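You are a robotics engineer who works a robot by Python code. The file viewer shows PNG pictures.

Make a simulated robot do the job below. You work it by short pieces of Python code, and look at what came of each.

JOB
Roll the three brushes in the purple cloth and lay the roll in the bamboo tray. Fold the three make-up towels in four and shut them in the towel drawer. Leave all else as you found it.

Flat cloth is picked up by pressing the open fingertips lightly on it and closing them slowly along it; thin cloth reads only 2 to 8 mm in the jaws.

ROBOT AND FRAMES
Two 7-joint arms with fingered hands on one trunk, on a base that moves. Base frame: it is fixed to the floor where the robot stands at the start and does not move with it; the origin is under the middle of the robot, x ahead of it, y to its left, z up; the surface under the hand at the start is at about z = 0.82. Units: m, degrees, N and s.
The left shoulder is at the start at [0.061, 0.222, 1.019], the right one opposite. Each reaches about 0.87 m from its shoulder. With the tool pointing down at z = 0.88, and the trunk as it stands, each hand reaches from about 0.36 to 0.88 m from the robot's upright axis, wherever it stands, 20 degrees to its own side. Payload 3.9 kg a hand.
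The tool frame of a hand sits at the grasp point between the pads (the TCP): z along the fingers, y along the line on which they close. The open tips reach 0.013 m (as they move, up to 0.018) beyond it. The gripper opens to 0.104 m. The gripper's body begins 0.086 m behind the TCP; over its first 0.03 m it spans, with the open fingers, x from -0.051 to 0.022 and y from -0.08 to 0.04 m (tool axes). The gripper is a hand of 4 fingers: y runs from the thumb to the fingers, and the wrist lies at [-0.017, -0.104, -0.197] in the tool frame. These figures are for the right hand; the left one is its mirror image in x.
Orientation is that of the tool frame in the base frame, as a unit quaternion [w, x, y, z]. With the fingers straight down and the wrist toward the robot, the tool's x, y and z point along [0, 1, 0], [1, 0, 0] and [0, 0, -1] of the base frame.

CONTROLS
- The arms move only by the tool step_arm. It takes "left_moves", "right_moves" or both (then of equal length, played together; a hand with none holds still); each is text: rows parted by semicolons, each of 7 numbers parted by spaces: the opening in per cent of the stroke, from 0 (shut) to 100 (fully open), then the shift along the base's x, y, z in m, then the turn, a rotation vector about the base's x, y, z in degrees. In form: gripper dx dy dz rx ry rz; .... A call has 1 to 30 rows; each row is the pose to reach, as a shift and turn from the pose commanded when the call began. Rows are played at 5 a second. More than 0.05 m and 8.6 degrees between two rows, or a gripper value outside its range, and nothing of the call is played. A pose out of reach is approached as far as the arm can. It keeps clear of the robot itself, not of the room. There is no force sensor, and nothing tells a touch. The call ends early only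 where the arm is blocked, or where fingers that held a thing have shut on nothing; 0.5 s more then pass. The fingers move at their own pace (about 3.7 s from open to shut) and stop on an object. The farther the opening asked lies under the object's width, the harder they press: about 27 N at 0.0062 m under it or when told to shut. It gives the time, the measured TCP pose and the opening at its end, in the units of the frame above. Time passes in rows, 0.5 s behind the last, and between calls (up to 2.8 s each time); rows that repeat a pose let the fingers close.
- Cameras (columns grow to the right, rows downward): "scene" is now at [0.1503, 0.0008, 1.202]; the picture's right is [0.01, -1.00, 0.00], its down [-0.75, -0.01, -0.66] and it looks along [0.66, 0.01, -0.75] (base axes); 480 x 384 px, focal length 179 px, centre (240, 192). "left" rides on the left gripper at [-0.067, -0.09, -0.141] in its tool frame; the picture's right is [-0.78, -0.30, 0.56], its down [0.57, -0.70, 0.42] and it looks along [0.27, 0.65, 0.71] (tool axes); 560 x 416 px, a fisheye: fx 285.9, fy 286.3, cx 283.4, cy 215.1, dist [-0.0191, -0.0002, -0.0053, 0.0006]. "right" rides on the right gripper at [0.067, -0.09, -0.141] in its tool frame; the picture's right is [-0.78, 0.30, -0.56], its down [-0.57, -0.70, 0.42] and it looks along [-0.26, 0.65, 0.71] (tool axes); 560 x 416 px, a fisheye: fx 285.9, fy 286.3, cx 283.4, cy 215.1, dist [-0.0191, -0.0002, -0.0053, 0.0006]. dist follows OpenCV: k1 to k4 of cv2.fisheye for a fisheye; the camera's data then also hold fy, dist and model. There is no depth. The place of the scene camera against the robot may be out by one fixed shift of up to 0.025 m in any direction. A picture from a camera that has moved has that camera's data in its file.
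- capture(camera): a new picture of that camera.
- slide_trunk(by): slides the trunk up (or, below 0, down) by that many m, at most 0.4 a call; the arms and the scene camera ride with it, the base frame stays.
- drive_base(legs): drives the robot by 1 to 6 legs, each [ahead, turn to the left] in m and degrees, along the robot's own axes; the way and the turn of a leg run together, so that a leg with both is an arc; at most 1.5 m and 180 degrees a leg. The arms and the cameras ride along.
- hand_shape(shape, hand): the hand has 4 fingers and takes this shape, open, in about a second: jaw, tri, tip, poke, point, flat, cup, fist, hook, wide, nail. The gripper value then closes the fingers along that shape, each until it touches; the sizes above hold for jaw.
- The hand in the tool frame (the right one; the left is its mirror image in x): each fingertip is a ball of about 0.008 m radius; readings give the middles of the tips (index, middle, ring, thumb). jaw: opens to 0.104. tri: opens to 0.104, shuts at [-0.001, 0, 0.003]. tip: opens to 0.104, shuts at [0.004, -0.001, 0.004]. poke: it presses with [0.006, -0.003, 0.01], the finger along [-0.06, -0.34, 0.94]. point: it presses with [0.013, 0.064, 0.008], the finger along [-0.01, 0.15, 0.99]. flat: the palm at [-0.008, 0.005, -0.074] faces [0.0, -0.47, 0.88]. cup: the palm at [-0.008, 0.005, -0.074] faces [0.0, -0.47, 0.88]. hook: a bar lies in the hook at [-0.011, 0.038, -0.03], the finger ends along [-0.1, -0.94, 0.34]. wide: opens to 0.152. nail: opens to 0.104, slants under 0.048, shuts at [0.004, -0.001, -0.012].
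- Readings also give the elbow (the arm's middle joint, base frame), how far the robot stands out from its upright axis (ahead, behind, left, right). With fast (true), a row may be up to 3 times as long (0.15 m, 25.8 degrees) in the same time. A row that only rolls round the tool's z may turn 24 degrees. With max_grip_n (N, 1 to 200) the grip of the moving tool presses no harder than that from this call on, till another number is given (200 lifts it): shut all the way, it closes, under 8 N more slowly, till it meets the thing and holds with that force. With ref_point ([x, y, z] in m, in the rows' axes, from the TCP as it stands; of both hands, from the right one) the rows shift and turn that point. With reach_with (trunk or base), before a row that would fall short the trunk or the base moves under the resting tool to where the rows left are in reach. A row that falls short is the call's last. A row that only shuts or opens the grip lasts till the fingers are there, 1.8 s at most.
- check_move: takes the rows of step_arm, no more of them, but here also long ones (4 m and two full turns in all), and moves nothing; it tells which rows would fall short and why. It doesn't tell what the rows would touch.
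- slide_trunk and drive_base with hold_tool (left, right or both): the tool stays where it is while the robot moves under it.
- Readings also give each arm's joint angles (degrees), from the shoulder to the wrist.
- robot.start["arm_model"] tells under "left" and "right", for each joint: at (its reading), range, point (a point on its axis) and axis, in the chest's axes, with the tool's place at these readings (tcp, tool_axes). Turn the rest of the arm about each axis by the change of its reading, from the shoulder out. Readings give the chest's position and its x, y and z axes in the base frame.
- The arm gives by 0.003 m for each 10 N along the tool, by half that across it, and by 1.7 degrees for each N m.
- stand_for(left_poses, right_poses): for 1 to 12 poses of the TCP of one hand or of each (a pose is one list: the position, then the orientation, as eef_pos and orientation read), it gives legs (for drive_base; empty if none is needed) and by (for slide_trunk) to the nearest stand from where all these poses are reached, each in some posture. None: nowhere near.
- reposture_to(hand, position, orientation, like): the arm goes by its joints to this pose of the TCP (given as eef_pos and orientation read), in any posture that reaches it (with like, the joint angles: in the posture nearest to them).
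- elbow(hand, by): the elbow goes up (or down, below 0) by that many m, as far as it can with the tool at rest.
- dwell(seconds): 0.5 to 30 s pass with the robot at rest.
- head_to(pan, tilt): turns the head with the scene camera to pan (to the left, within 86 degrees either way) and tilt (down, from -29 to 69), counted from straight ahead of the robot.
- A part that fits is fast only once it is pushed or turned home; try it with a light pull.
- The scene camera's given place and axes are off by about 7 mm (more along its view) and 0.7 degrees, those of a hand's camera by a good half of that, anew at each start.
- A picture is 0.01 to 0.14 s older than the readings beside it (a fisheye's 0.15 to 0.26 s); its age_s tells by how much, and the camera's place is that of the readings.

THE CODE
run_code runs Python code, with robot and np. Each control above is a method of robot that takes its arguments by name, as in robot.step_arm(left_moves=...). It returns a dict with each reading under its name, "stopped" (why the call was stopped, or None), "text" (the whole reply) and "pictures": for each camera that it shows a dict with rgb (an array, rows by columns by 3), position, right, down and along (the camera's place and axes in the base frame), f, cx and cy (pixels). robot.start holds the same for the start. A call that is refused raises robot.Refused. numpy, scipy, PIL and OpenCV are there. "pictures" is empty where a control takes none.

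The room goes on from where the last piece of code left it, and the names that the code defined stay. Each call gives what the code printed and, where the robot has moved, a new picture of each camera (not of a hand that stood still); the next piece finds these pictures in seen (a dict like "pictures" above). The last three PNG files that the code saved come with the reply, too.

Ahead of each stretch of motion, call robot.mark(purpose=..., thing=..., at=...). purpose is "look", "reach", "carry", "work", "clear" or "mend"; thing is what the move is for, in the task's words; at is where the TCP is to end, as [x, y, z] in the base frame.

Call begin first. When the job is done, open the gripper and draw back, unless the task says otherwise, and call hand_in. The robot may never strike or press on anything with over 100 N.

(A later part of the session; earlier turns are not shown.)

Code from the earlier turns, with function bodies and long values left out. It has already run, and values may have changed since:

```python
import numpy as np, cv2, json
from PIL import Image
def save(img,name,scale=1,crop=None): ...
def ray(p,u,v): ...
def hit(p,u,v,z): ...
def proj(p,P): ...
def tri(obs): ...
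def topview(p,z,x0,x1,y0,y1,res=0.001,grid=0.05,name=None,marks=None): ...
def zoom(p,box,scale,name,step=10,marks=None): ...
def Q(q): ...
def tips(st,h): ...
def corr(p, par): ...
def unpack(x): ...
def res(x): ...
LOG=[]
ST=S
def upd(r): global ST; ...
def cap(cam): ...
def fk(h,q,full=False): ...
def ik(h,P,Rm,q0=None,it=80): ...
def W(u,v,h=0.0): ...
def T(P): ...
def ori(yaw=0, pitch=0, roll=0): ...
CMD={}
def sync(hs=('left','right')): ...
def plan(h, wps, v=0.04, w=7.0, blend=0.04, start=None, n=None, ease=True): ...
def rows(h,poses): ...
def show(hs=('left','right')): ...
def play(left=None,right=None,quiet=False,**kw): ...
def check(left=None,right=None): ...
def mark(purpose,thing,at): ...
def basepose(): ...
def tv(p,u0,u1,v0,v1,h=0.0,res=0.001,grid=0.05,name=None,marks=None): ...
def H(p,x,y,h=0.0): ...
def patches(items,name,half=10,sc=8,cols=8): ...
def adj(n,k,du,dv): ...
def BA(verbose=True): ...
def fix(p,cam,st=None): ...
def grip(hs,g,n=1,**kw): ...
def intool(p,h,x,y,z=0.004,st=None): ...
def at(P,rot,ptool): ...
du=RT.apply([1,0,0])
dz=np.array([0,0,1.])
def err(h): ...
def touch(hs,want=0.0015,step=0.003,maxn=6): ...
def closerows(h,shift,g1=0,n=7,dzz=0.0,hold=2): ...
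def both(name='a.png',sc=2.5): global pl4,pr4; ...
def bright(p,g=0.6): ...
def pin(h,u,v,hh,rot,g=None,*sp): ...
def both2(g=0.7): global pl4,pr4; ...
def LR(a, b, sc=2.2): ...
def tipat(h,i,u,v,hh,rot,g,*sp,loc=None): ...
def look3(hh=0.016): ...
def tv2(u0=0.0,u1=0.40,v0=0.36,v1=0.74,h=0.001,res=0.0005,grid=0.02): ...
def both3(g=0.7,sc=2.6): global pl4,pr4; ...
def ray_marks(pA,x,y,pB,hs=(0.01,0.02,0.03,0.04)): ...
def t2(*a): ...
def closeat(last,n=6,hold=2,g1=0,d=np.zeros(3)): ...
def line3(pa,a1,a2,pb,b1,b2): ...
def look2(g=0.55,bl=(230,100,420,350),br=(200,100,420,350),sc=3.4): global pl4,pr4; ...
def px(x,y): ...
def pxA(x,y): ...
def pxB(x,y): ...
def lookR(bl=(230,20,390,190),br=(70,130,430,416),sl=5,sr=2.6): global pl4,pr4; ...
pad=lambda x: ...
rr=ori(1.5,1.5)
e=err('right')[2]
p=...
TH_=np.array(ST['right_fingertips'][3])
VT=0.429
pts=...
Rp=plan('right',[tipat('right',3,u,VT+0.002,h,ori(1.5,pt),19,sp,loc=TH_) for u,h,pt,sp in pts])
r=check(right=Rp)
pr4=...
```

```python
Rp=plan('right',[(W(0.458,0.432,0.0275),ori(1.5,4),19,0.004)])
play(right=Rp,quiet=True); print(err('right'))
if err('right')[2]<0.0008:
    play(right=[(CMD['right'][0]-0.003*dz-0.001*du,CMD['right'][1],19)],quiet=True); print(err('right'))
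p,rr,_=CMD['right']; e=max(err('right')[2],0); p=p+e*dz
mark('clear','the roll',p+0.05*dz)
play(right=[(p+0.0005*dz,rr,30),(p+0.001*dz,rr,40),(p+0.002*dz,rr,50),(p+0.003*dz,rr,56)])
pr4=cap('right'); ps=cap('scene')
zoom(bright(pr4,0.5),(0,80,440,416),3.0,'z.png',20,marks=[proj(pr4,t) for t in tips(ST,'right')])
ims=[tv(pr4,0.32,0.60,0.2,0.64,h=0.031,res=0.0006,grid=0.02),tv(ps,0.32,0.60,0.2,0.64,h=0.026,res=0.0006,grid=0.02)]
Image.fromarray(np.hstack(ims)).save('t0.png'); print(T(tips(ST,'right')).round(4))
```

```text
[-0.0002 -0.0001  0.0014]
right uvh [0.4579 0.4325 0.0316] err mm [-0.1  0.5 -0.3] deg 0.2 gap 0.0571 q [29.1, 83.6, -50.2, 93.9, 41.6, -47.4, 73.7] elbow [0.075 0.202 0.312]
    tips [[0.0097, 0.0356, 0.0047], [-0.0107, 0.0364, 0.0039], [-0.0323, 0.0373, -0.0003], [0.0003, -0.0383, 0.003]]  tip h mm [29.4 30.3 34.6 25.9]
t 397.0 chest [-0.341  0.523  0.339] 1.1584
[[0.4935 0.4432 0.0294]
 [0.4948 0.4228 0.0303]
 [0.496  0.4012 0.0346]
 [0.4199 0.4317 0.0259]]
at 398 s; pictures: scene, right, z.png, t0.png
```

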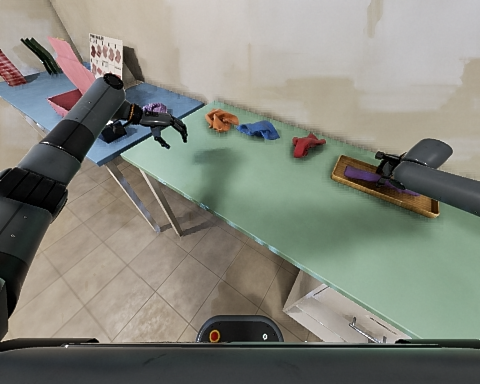

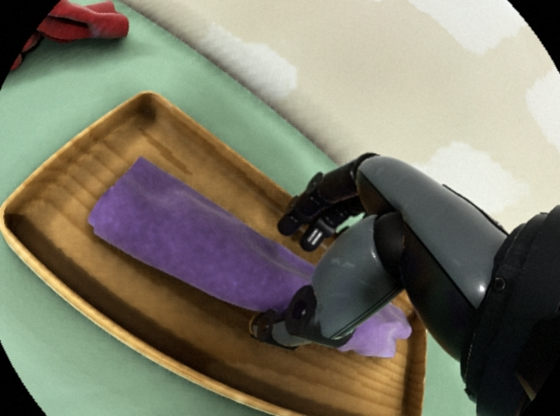

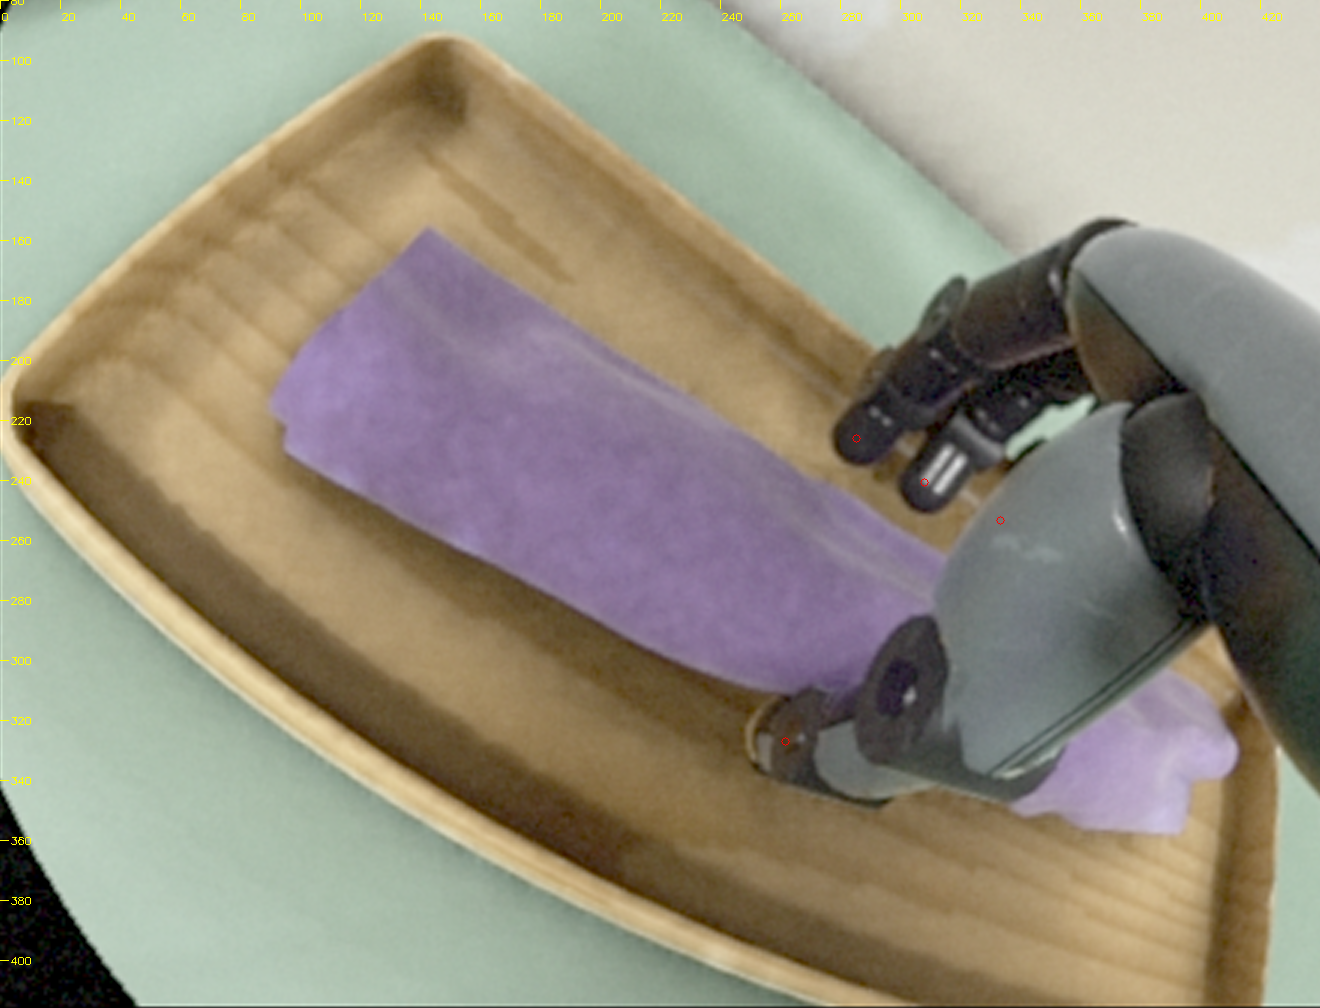

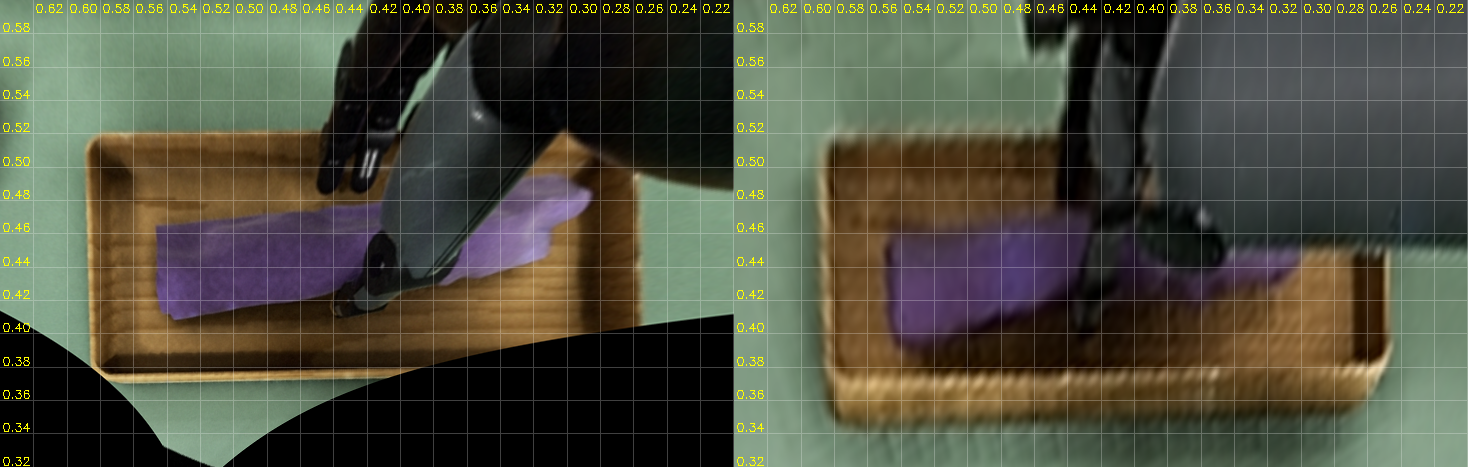

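```python
mark('clear','the roll',W(0.36,0.43,0.12))
Rp=plan('right',[(W(0.458,0.432,0.075),None,56,0.02),(W(0.40,0.425,0.12),ori(8,8),50,0.03)])
play(right=Rp)
pr4=cap('right'); zoom(bright(pr4,0.55),(0,60,460,416),3.0,'z.png',20)
tv(bright(pr4,0.6),0.34,0.56,0.22,0.62,h=0.025,res=0.0003,grid=0.02,name='t0.png')
```

```text
right uvh [0.3988 0.425  0.1194] err mm [-1.2 -0.  -0.6] deg 0.5 gap 0.0514 q [20.9, 107.3, -44.5, 115.4, 44.9, -40.4, 80.9] elbow [0.027 0.167 0.415]
    tips [[0.0103, 0.0332, 0.0044], [-0.0115, 0.0327, 0.0034], [-0.0316, 0.0341, 0.0001], [0.0, -0.0353, 0.0037]]  tip h mm [119.4 120.3 123.8 111.1]
t 401.1 chest [-0.341  0.523  0.339] 1.1584
at 401 s; pictures: scene, right, z.png, t0.png
```

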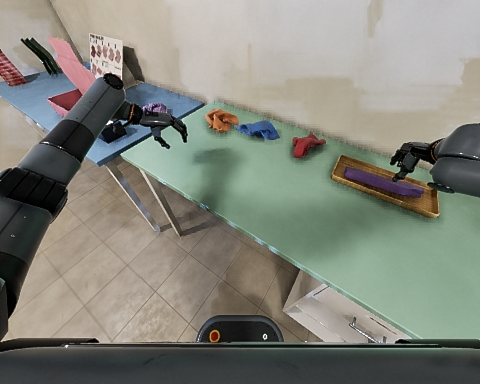

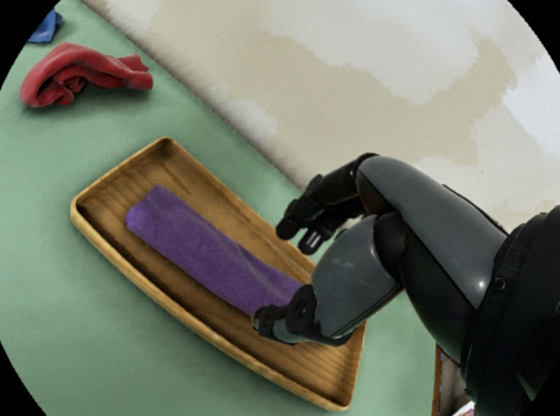

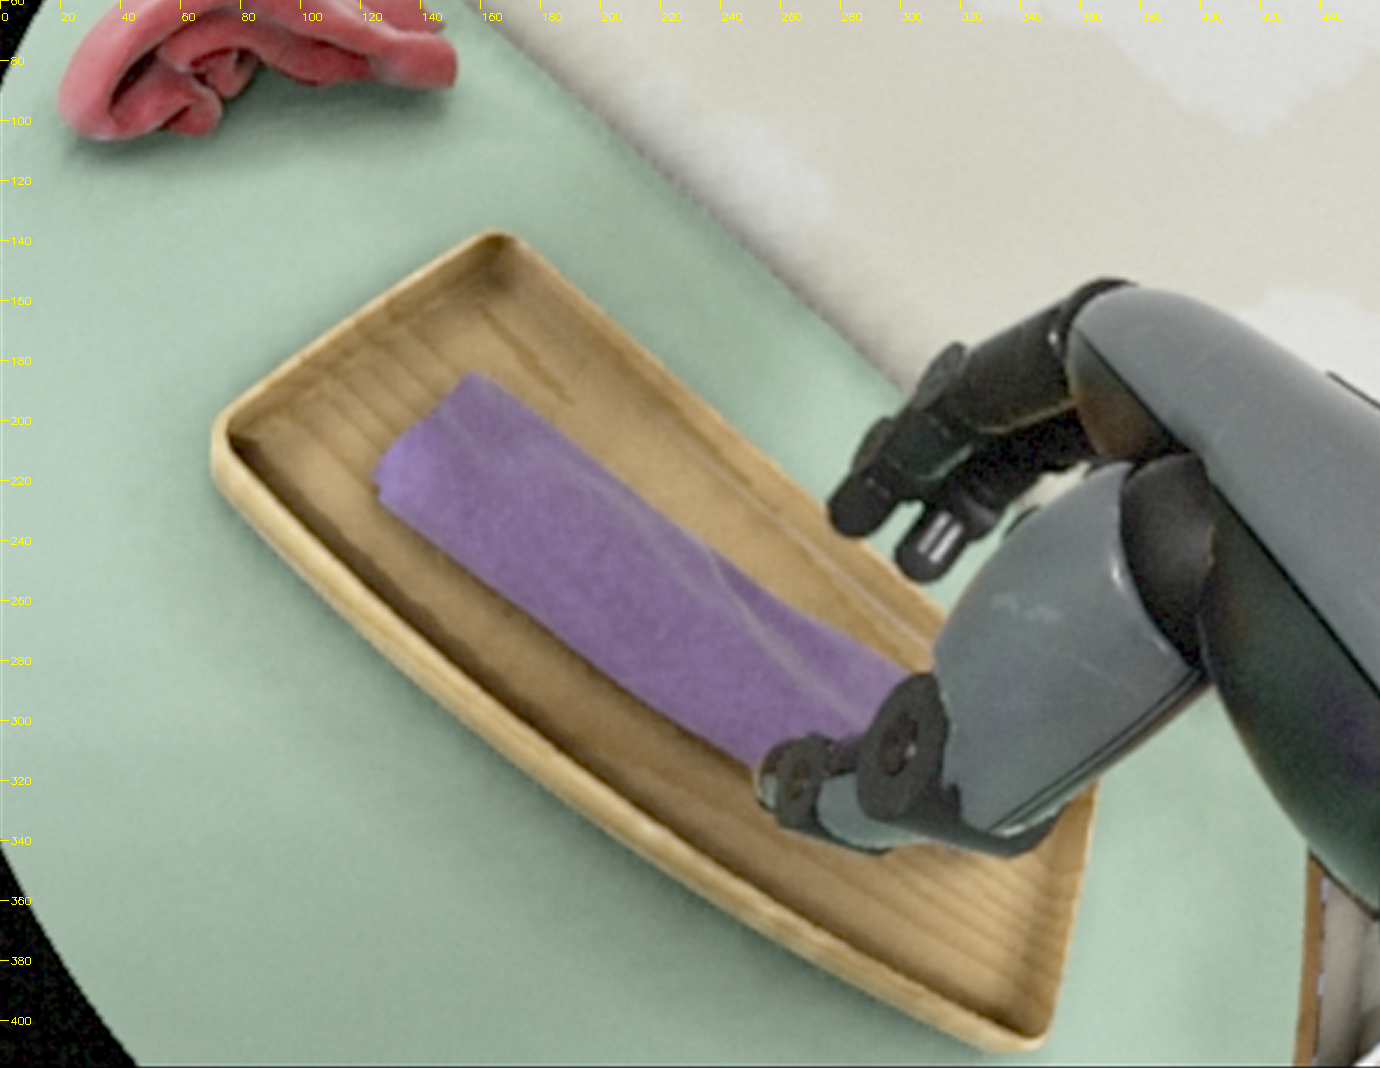

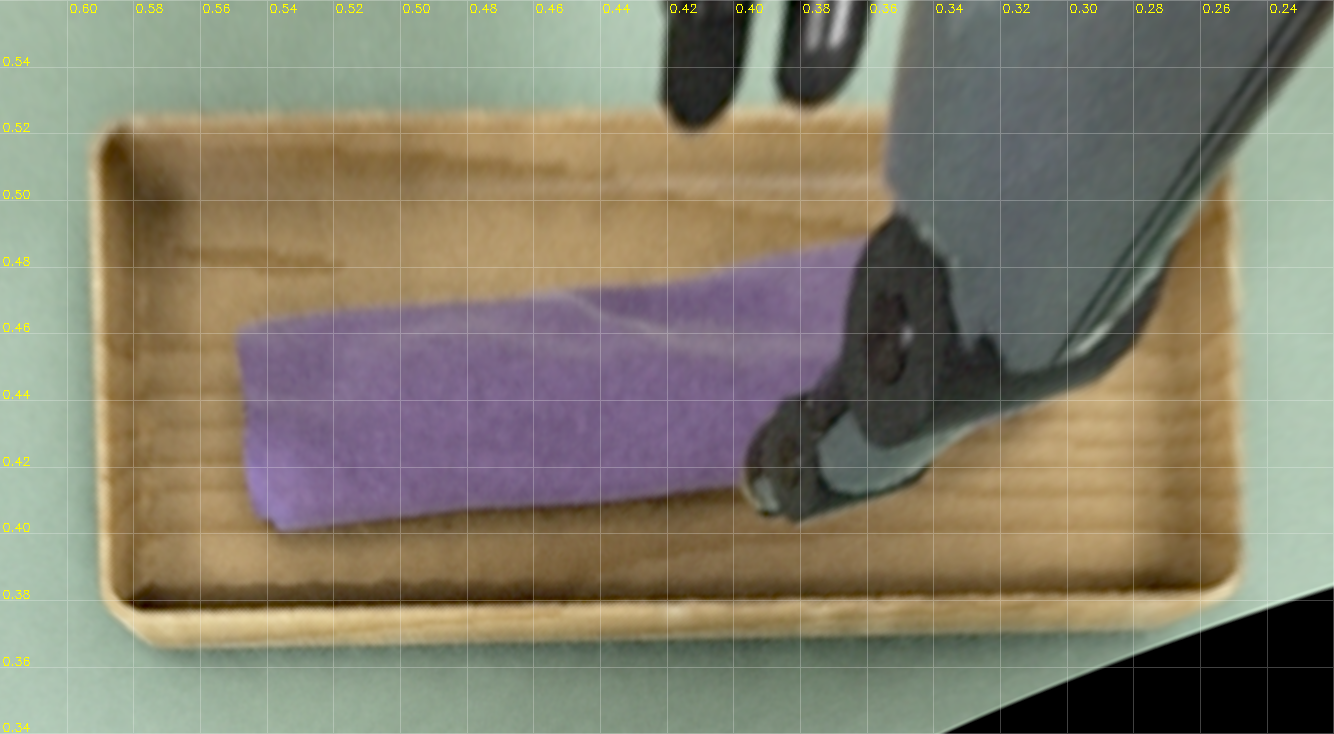

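```python
def RB(a,l,h,yaw=0,pitch=0):
    u,v,hd=basepose(); c,s=np.cos(np.radians(hd)),np.sin(np.radians(hd))
    return W(u+a*c-l*s,v+a*s+l*c,h),ori(hd+yaw,pitch)
mark('reach','red make-up towel',W(0.17,0.90,0.14))
pl_,rl_=RB(0.50,0.18,0.14,-25,12); pr_,rr_=RB(0.47,-0.22,0.14,15,8)
Lp=plan('left',[(pl_,rl_,50)],v=0.045); Rp=plan('right',[(pr_,rr_,50)],v=0.045); n=max(len(Lp),len(Rp))
Lp=plan('left',[(pl_,rl_,50)],n=n); Rp=plan('right',[(pr_,rr_,50)],n=n)
r=check(left=Lp,right=Rp)
if 'every row' in r['text']:
    play(left=Lp,right=Rp)
    hd=basepose()[2]
    r=upd(robot.drive_base(legs=[[0.05,90-hd],[0.15,0],[0,-90]])); print(r['stopped'],basepose()); sync(); show()
    ps=cap('scene'); zoom(bright(ps,0.8),(90,110,390,230),5.5,'z3.png',10)
```

```text
check: every row is in reach
left fingertips at the last pose, as now bent (base frame): [[0.545, 0.76, 0.962], [0.546, 0.78, 0.962], [0.547, 0.802, 0.966], [0.48, 0.77, 0.949]]
right fingertips at the last pose, as now bent (base frame): [[0.672, 0.423, 0.96], [0.685, 0.407, 0.96], [0.699, 0.391, 0.964], [0.626, 0.373, 0.951]]
left uvh [-0.0295  0.9526  0.1395] err mm [-1.  -0.8 -0.5] deg 0.2 gap 0.0508 q [8.3, 71.7, -19.0, 141.8, 42.1, -57.0, 38.9] elbow [-0.513  1.002  0.246]
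    tips [[-0.0102, 0.0334, 0.0038], [0.0105, 0.0346, 0.0037], [0.0338, 0.034, 0.0002], [-0.0005, -0.0333, 0.0029]]  tip h mm [142.7 143.1 146.4 129.8]
right uvh [0.1707 0.6058 0.1402] err mm [-1.1  0.1  0.2] deg 0.2 gap 0.0517 q [-14.1, 125.3, -6.4, 143.9, 28.0, -25.9, 91.7] elbow [0.015 0.204 0.495]
    tips [[0.0103, 0.0332, 0.0044], [-0.0115, 0.0327, 0.0034], [-0.0316, 0.0341, 0.0001], [0.0, -0.0353, 0.0037]]  tip h mm [140.4 141.3 144.8 131.7]
t 403.7 chest [-0.341  0.523  0.34 ] 1.1589
None (np.float64(-0.31925686957948707), np.float64(0.7156507187352683), np.float64(0.46447573698723765))
left uvh [0.179  0.8997 0.1394] err mm [0. 0. 0.] deg 0.0 gap 0.0508 q [8.5, 71.8, -19.0, 141.7, 42.4, -57.0, 38.8] elbow [-0.196  1.209  0.246]
    tips [[-0.0102, 0.0334, 0.0038], [0.0105, 0.0346, 0.0037], [0.0338, 0.034, 0.0002], [-0.0005, -0.0333, 0.0029]]  tip h mm [142.6 142.9 146.2 129.7]
right uvh [0.1529 0.4999 0.1404] err mm [0. 0. 0.] deg 0.0 gap 0.0517 q [-13.8, 125.9, -6.5, 143.8, 28.2, -25.5, 92.1] elbow [-0.2    0.254  0.497]
    tips [[0.0103, 0.0332, 0.0044], [-0.0115, 0.0327, 0.0034], [-0.0316, 0.0341, 0.0001], [0.0, -0.0353, 0.0037]]  tip h mm [140.6 141.6 145.1 131.9]
t 411.6 chest [-0.319  0.716  0.339] 1.1579
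at 412 s; pictures: scene, right, left, z3.png
```

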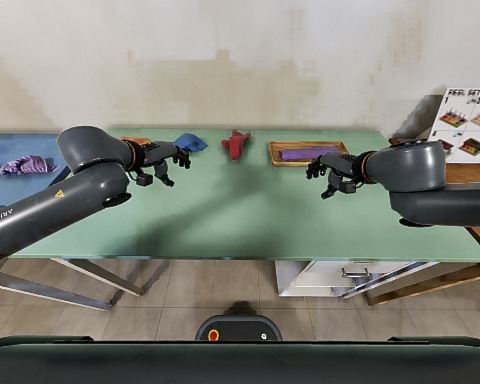

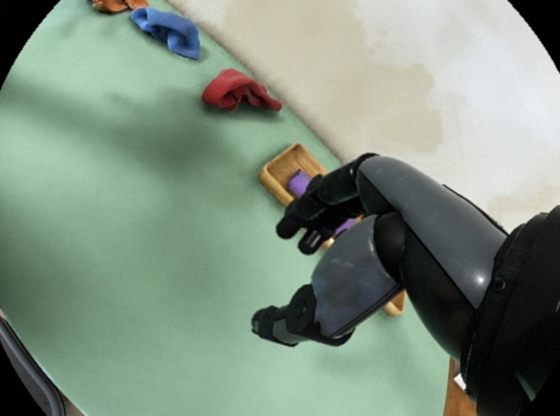

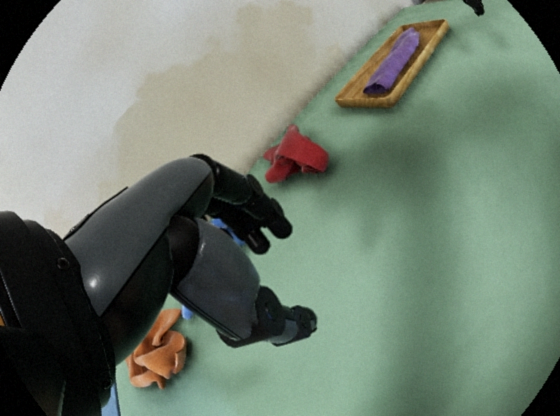

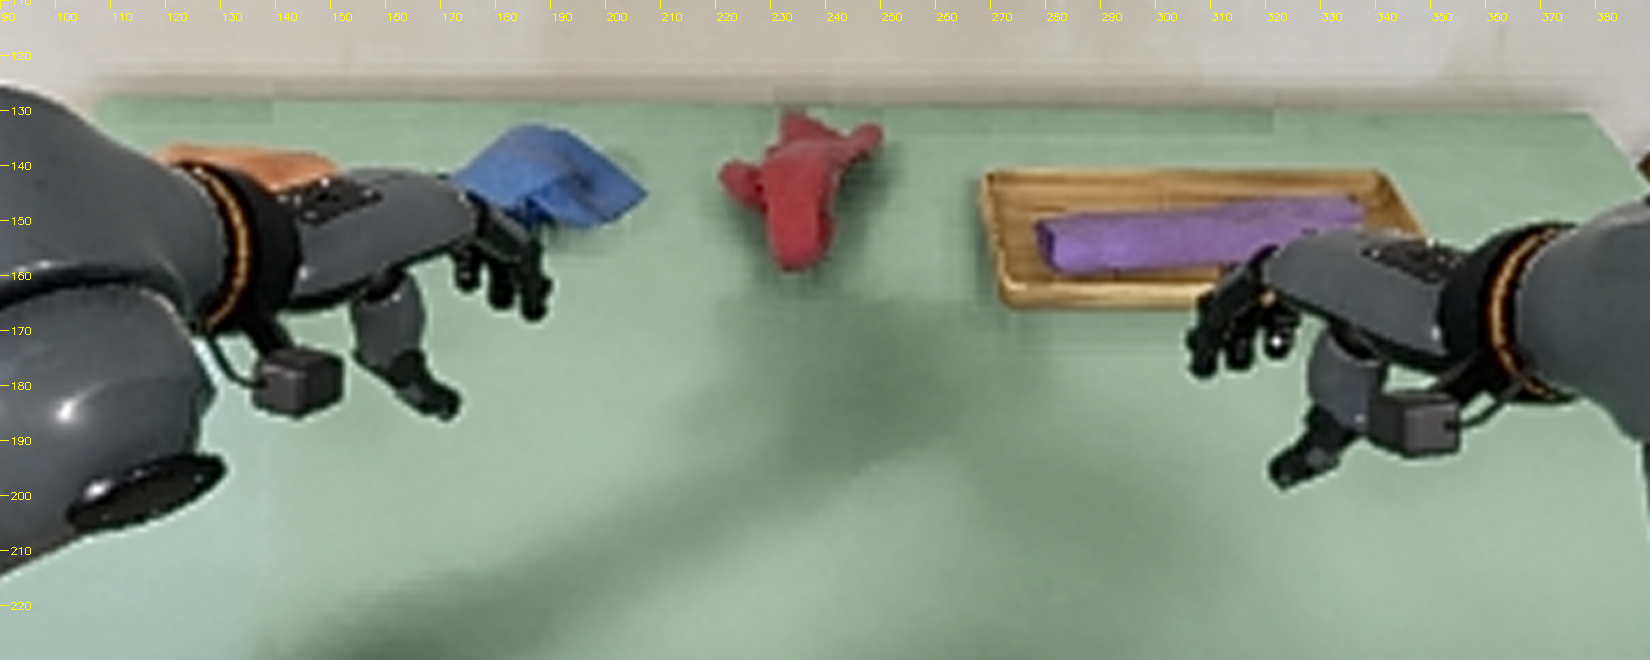

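```python
pl4=cap('left'); pr4=cap('right')
a=zoom(bright(pl4,0.6),(250,110,345,195),8,None,10); b=zoom(bright(pr4,0.6),(195,50,290,135),8,None,10)
c=zoom(bright(pl4,0.6),(335,15,455,115),6.333,None,10); d=zoom(bright(pl4,0.6),(115,295,210,400),8,None,10)
Image.fromarray(np.vstack([np.hstack([a,b]),np.hstack([c[:630,:760],d[:630]])])).save('z.png')
```

```text
Traceback (most recent call last):
  File "code129", line 4, in <module>
    Image.fromarray(np.vstack([np.hstack([a,b]),np.hstack([c[:630,:760],d[:630]])])).save('z.png')
                    ~~~~~~~~~^^^^^^^^^^^^^^^^^^^^^^^^^^^^^^^^^^^^^^^^^^^^^^^^^^^^^^
ValueError: all the input array dimensions except for the concatenation axis must match exactly, but along dimension 1, the array at index 0 has size 1520 and the array at index 1 has size 1519
at 412 s; pictures: none, as the robot has not moved
```

```python
def grid(rows_,name='z.png'):
    R_=[]
    for row in rows_:
        hh=max(x.shape[0] for x in row); R_.append(np.hstack([np.pad(x,((0,hh-x.shape[0]),(0,4),(0,0))) for x in row]))
    ww=max(x.shape[1] for x in R_)
    Image.fromarray(np.vstack([np.pad(x,((0,4),(0,ww-x.shape[1]),(0,0))) for x in R_])).save(name)
grid([[a,b],[c,d]])
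# earlier closer views of the red towel
def logpic(cam,t):
    c_=[(abs(s['time_s']-t),i) for i,(c,p,s) in enumerate(LOG) if c==cam]; return fix(LOG[min(c_)[1]][1],cam)
q1=logpic('right',401.1); q2=logpic('left',348.6); q3=logpic('left',340.4); q4=logpic('right',302.2)
grid([[zoom(bright(q1,0.6),(10,25,170,125),5,None,10),zoom(bright(q2,0.6),(230,115,330,205),6,None,10)],[zoom(bright(q3,0.6),(180,265,335,385),4.5,None,10),zoom(bright(q4,0.6),(240,0,340,75),7,None,10)]],'z2.png')
```

```text
at 412 s; pictures: z.png, z2.png
```

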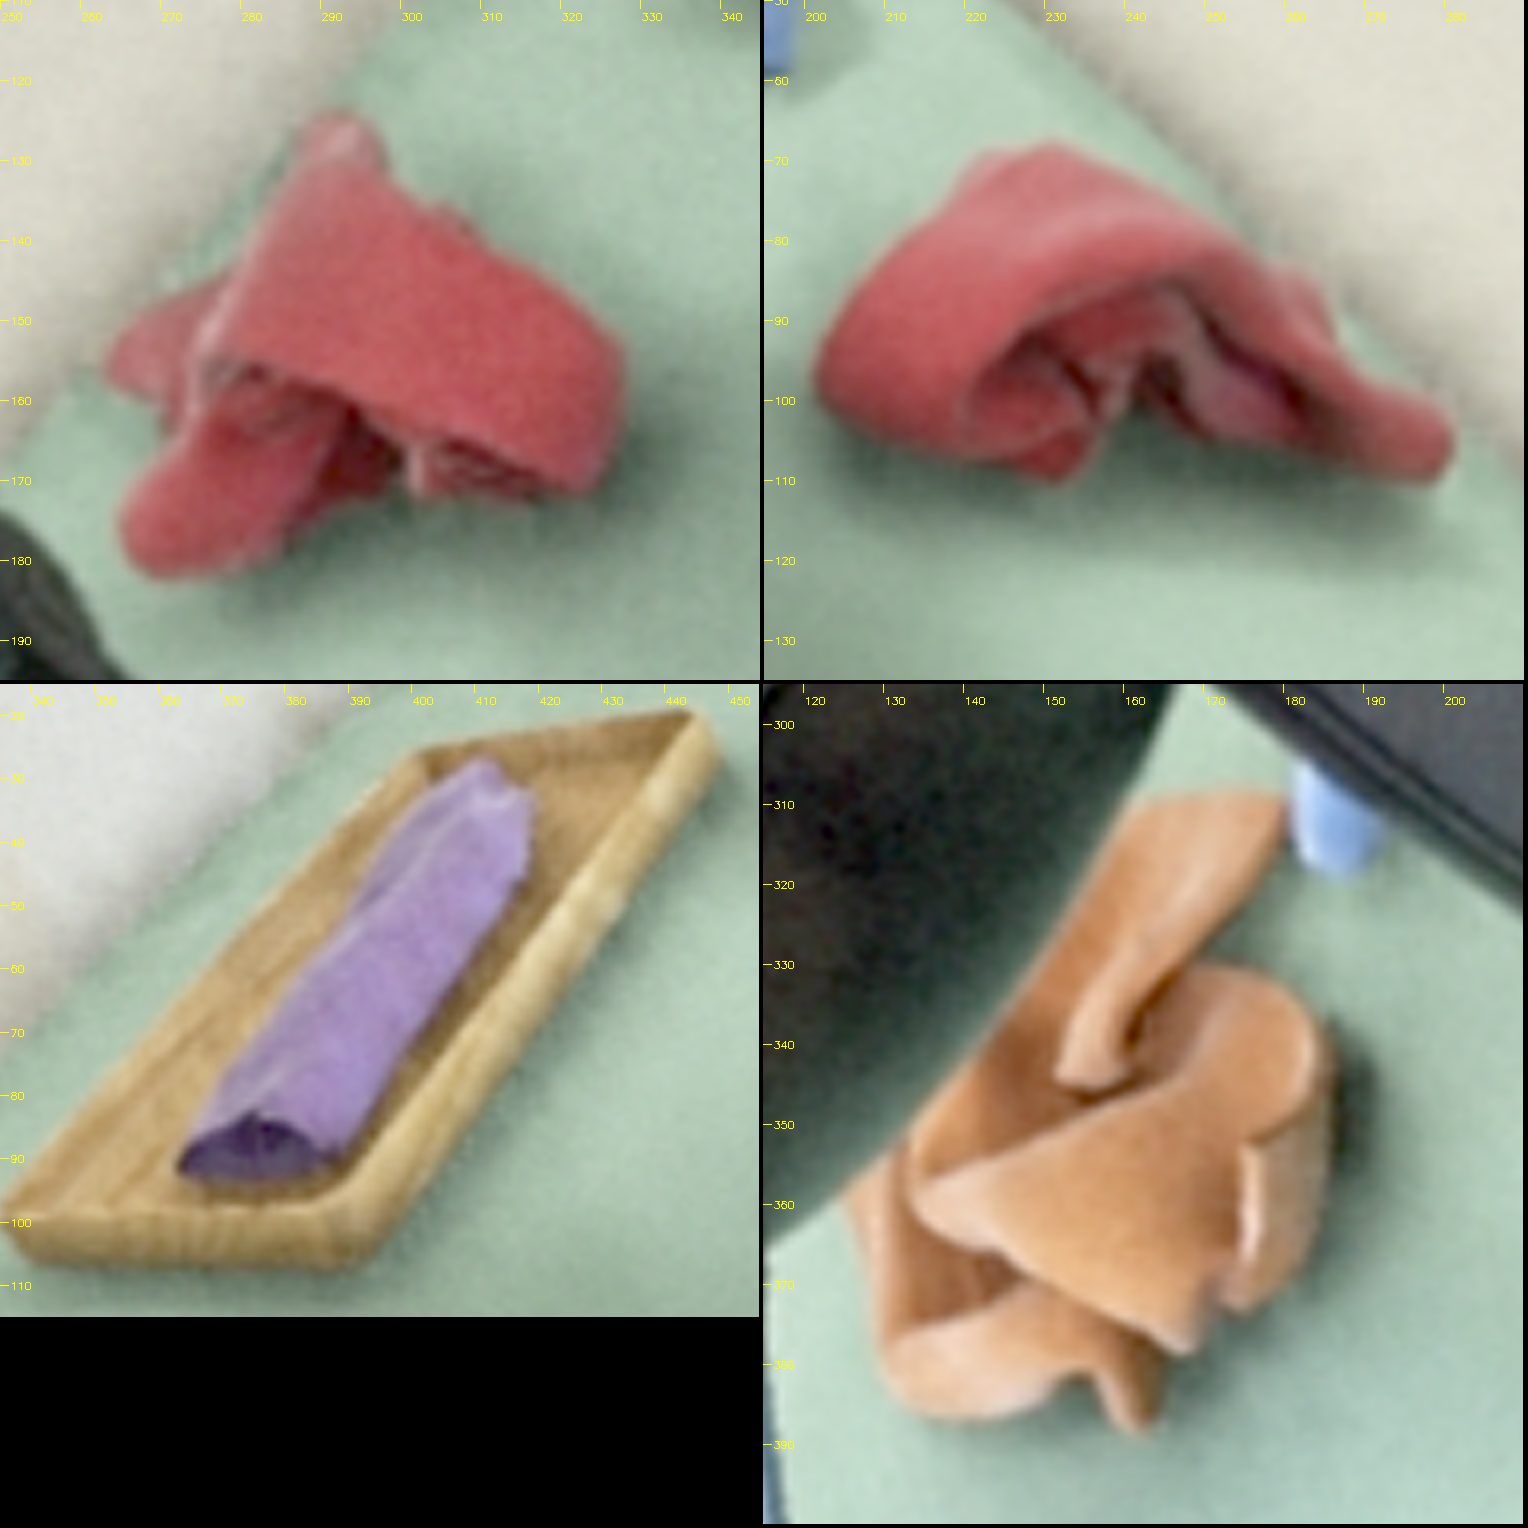

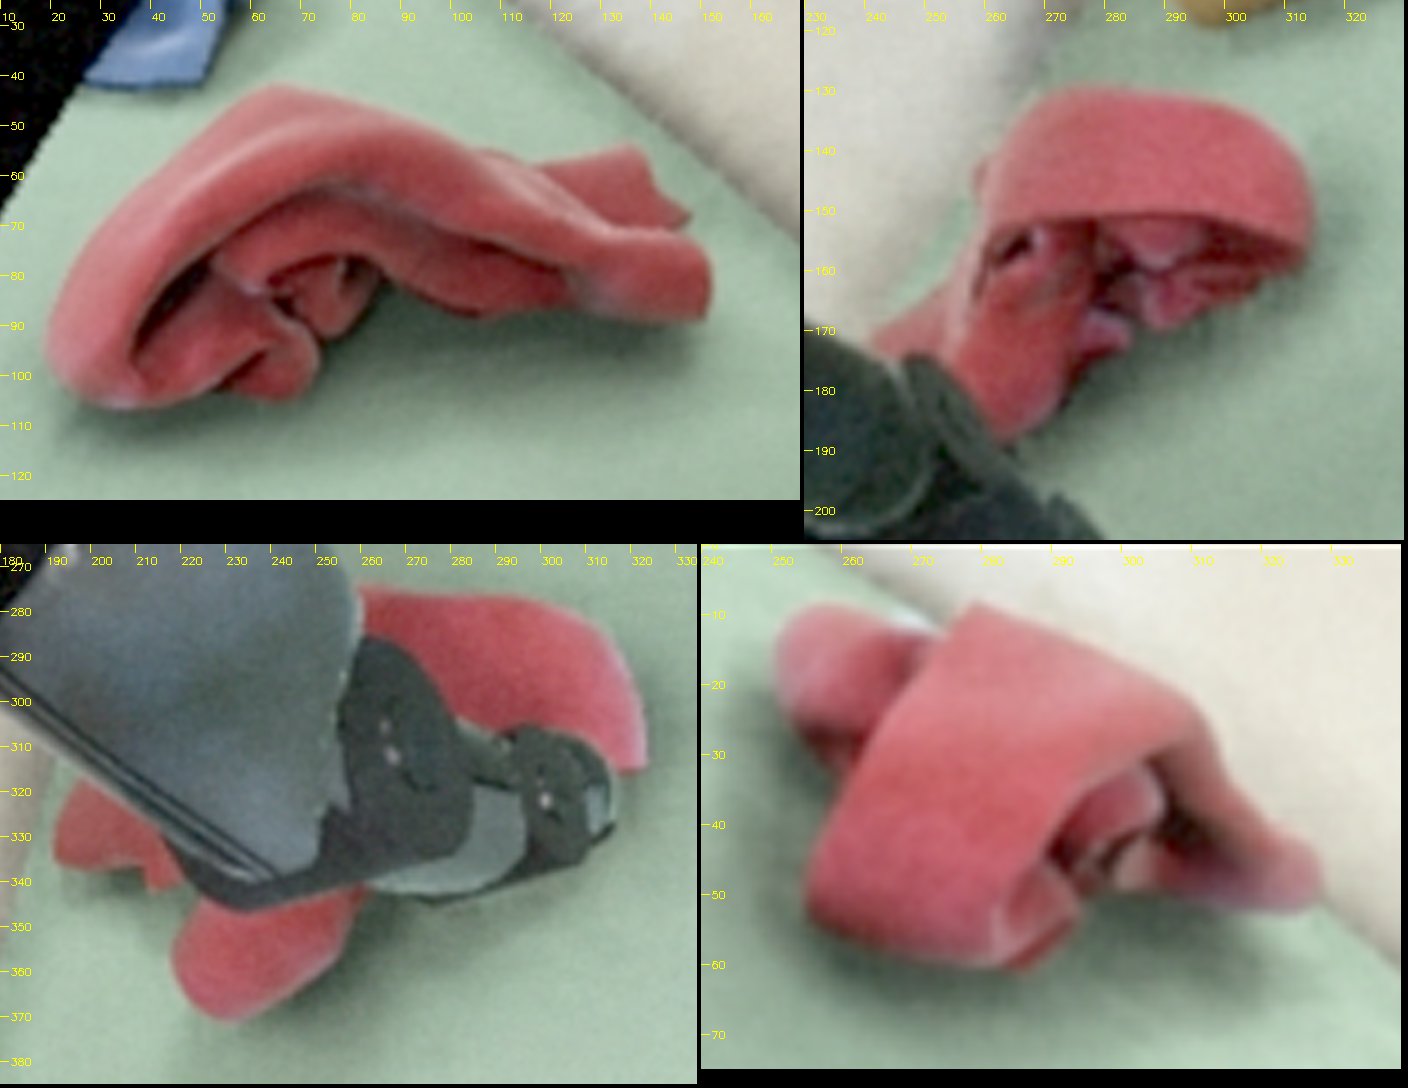

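```python
print('apex',t2((pl4,277,154),(pr4,230,68)),t2((q2,260,154),(q4,279,8),(q1,65,42)))
print('edge near end',t2((pl4,322,172),(q2,313,158),(q4,256,53)))
print('right lobe',t2((pl4,292,126),(pr4,280,104)))
print('left lobe',t2((pl4,267,179),(q3,228,366)))
ims=[tv(bright(p,0.6),0.36,0.64,0.62,0.88,h=0.045,res=0.0005,grid=0.02) for p in (pl4,pr4,q1)]
Image.fromarray(np.hstack(ims)).save('t0.png')
```

```text
apex (array([0.4734, 0.7725, 0.0584]), array([[-1.4, -1.2],
       [-1.2,  1.2]])) (array([0.4705, 0.7678, 0.0611]), array([[-2.2, -0.3],
       [ 1. , -1.4],
       [-2.2,  4.5]]))
edge near end (array([0.4019, 0.7503, 0.0081]), array([[ 2.6, -2.7],
       [-1.7,  1.2],
       [-2.7, -1. ]]))
right lobe (array([0.574 , 0.6796, 0.0291]), array([[-1.8, -1.6],
       [-1.8,  1.6]]))
left lobe (array([0.4857, 0.8074, 0.0331]), array([[ 1.7, -2.9],
       [-0.5,  5.7]]))
at 412 s; pictures: t0.png
```

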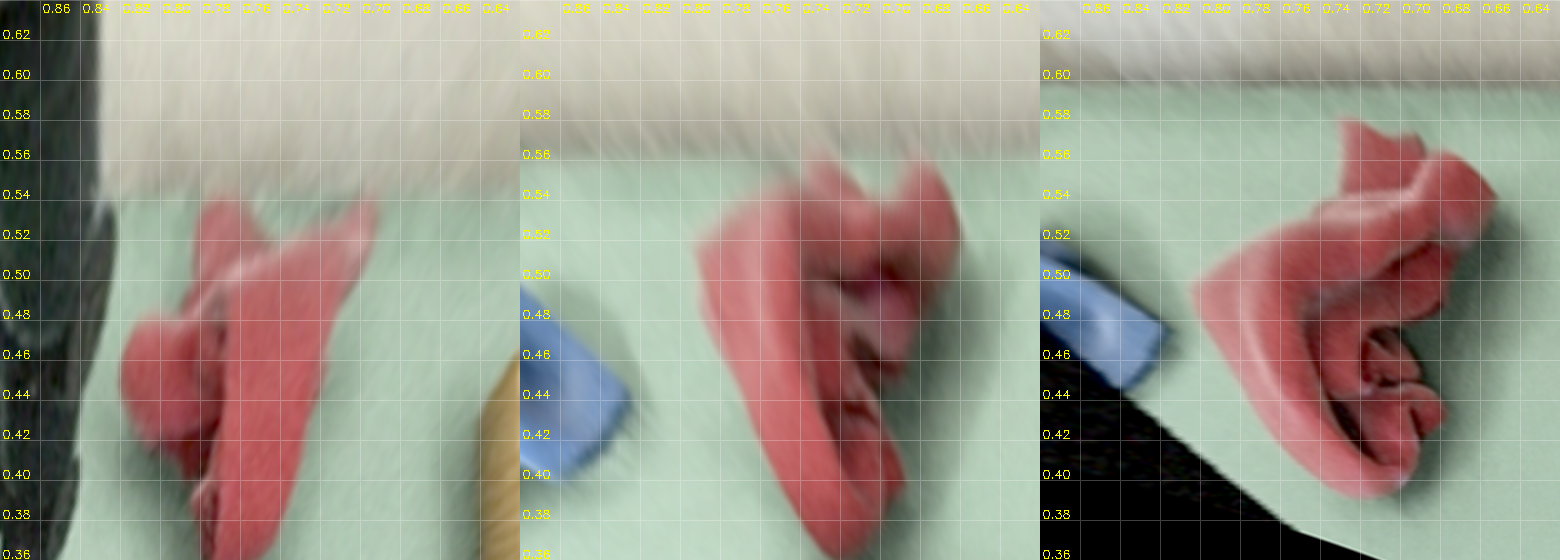

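```python
import inspect
ps=cap('scene'); pl4=cap('left'); pr4=cap('right'); show()
save(np.hstack([pl4['rgb'],pr4['rgb']]),'a.png',1.6)
zoom(ps,(0,0,480,384),2.6,'s.png',40)
tv(ps,0.0,0.7,0.2,1.45,h=0.02,res=0.001,grid=0.1,name='t0.png')
print(ST['text'])
```

```text
left uvh [0.179  0.8997 0.1394] err mm [0. 0. 0.] deg 0.0 gap 0.0508 q [8.5, 71.8, -19.0, 141.7, 42.4, -57.0, 38.8] elbow [-0.196  1.209  0.246]
    tips [[-0.0102, 0.0334, 0.0038], [0.0105, 0.0346, 0.0037], [0.0338, 0.034, 0.0002], [-0.0005, -0.0333, 0.0029]]  tip h mm [142.6 142.9 146.2 129.7]
right uvh [0.1529 0.4999 0.1404] err mm [0. 0. 0.] deg 0.0 gap 0.0517 q [-13.8, 125.9, -6.5, 143.8, 28.2, -25.5, 92.1] elbow [-0.2    0.254  0.497]
    tips [[0.0103, 0.0332, 0.0044], [-0.0115, 0.0327, 0.0034], [-0.0316, 0.0341, 0.0001], [0.0, -0.0353, 0.0037]]  tip h mm [140.6 141.6 145.1 131.9]
t 411.6 chest [-0.319  0.716  0.339] 1.1579
time_s: 411.6
left_eef_pos: [0.7088, 0.6825, 0.9584]
left_orientation: [0.092, 0.879, 0.465, 0.048]
left_finger_gap: 0.0508
left_shape: jaw
left_fingertips: [[-0.0102, 0.0334, 0.0038], [0.0105, 0.0346, 0.0037], [0.0338, 0.034, 0.0002], [-0.0005, -0.0333, 0.0029]]
left_joint angles: [8.5, 71.8, -19.0, 141.7, 42.4, -57.0, 38.8]
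left_elbow: [0.3901, 1.05, 1.065]
right_eef_pos: [0.6167, 0.2926, 0.9594]
right_orientation: [0.047, 0.668, 0.741, 0.051]
right_finger_gap: 0.0517
right_shape: jaw
right_fingertips: [[0.0103, 0.0332, 0.0044], [-0.0115, 0.0327, 0.0034], [-0.0316, 0.0341, 0.0001], [0.0, -0.0353, 0.0037]]
right_joint angles: [-13.8, 125.9, -6.5, 143.8, 28.2, -25.5, 92.1]
right_elbow: [0.2278, 0.1091, 1.316]
trunk travel left (down, up): [-0.611, 0.329]
robot x, y, heading: [0.1887, 0.5831, -9.1]
stands out: [0.57, 0.24, 0.57, 0.54]
chest position: [0.1869, 0.5837, 1.1579]
chest axes: [[0.9874, -0.1579, -0.0001], [0.1579, 0.9874, -0.0002], [0.0001, 0.0001, 1.0]]
head pan, tilt: [0.1, 49.9]
at 412 s; pictures: a.png, s.png, t0.png
```

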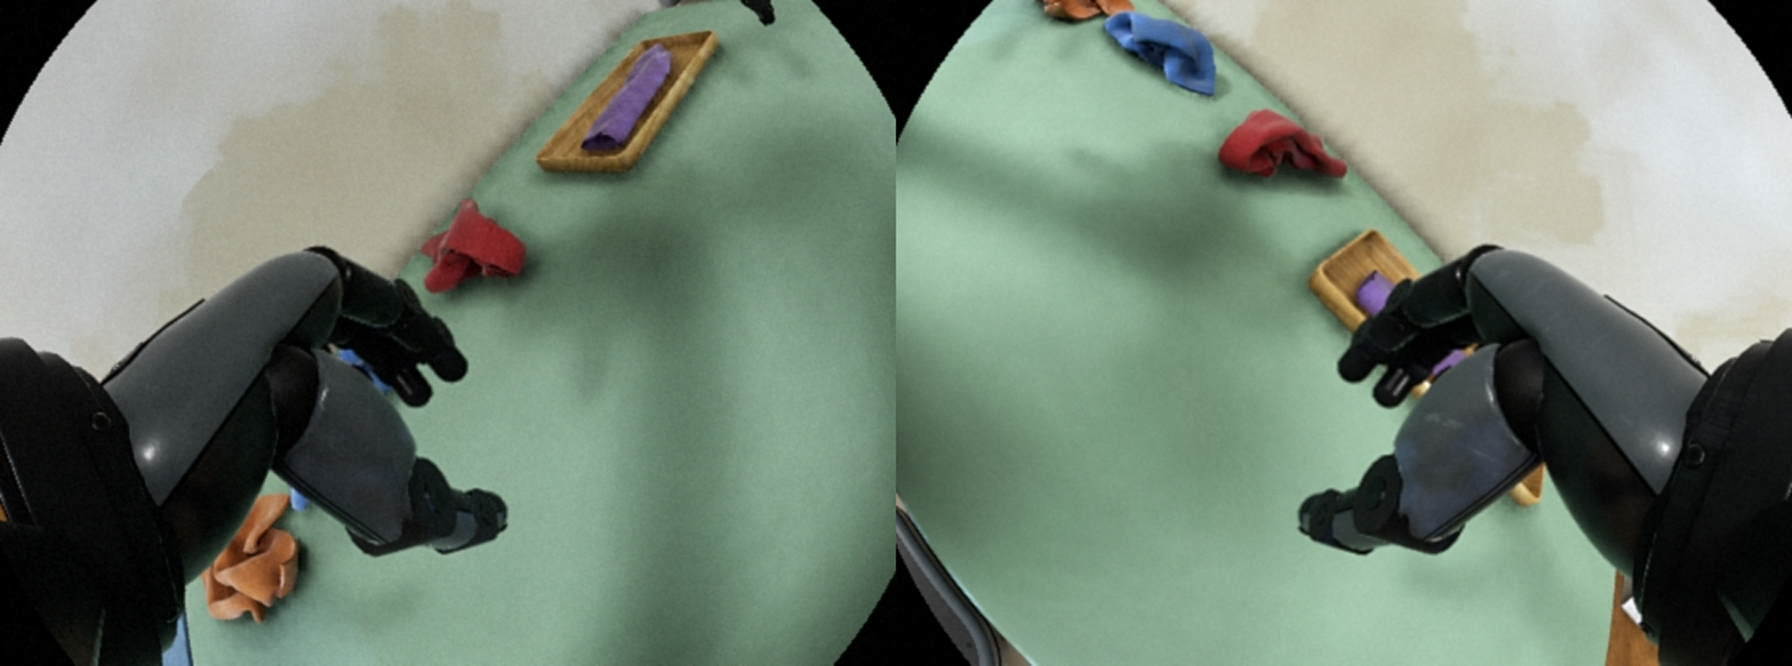

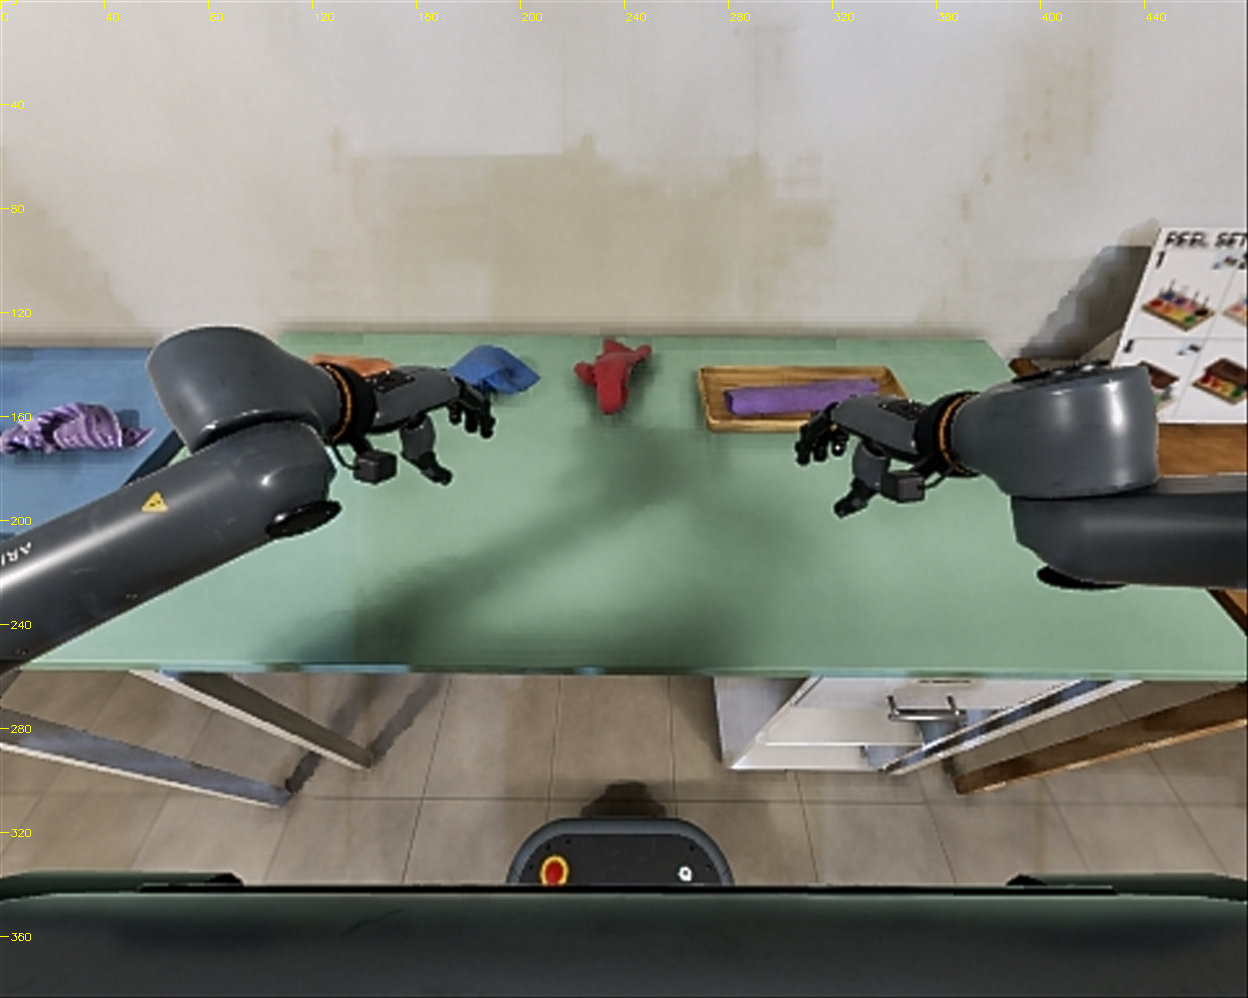

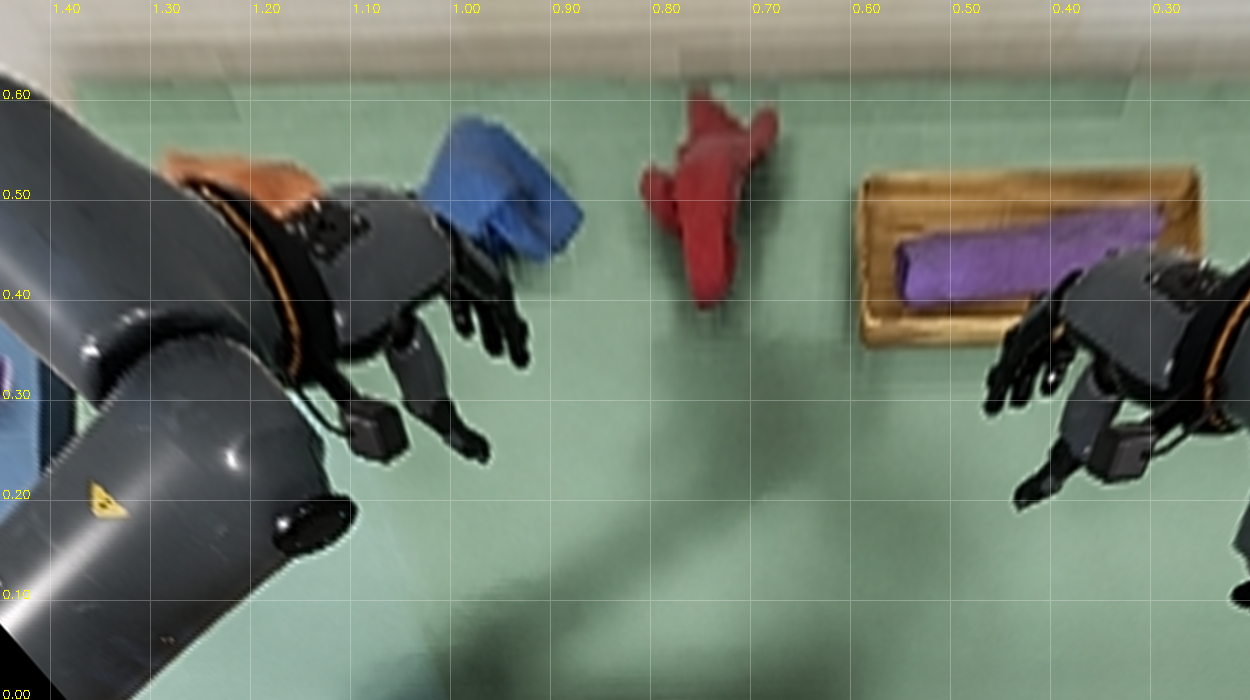

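```python
def avgcap(cam,n=6):
    ps_=[cap(cam) for _ in range(n)]
    p=dict(ps_[-1]); p['rgb']=np.mean([q['rgb'].astype(float) for q in ps_],0).round().astype(np.uint8); return p
pl4=cap('left'); pr4=cap('right'); ps=cap('scene')
a=zoom(bright(pl4,0.65),(250,110,345,195),8,None,10); b=zoom(bright(pr4,0.65),(190,50,295,135),8,None,10)
c=zoom(bright(ps,0.7),(160,120,265,170),8,None,10); d=zoom(bright(pr4,0.65),(85,0,210,70),6,None,10)
grid([[a,b],[c,d]],'z.png')
```

```text
at 412 s; pictures: z.png
```

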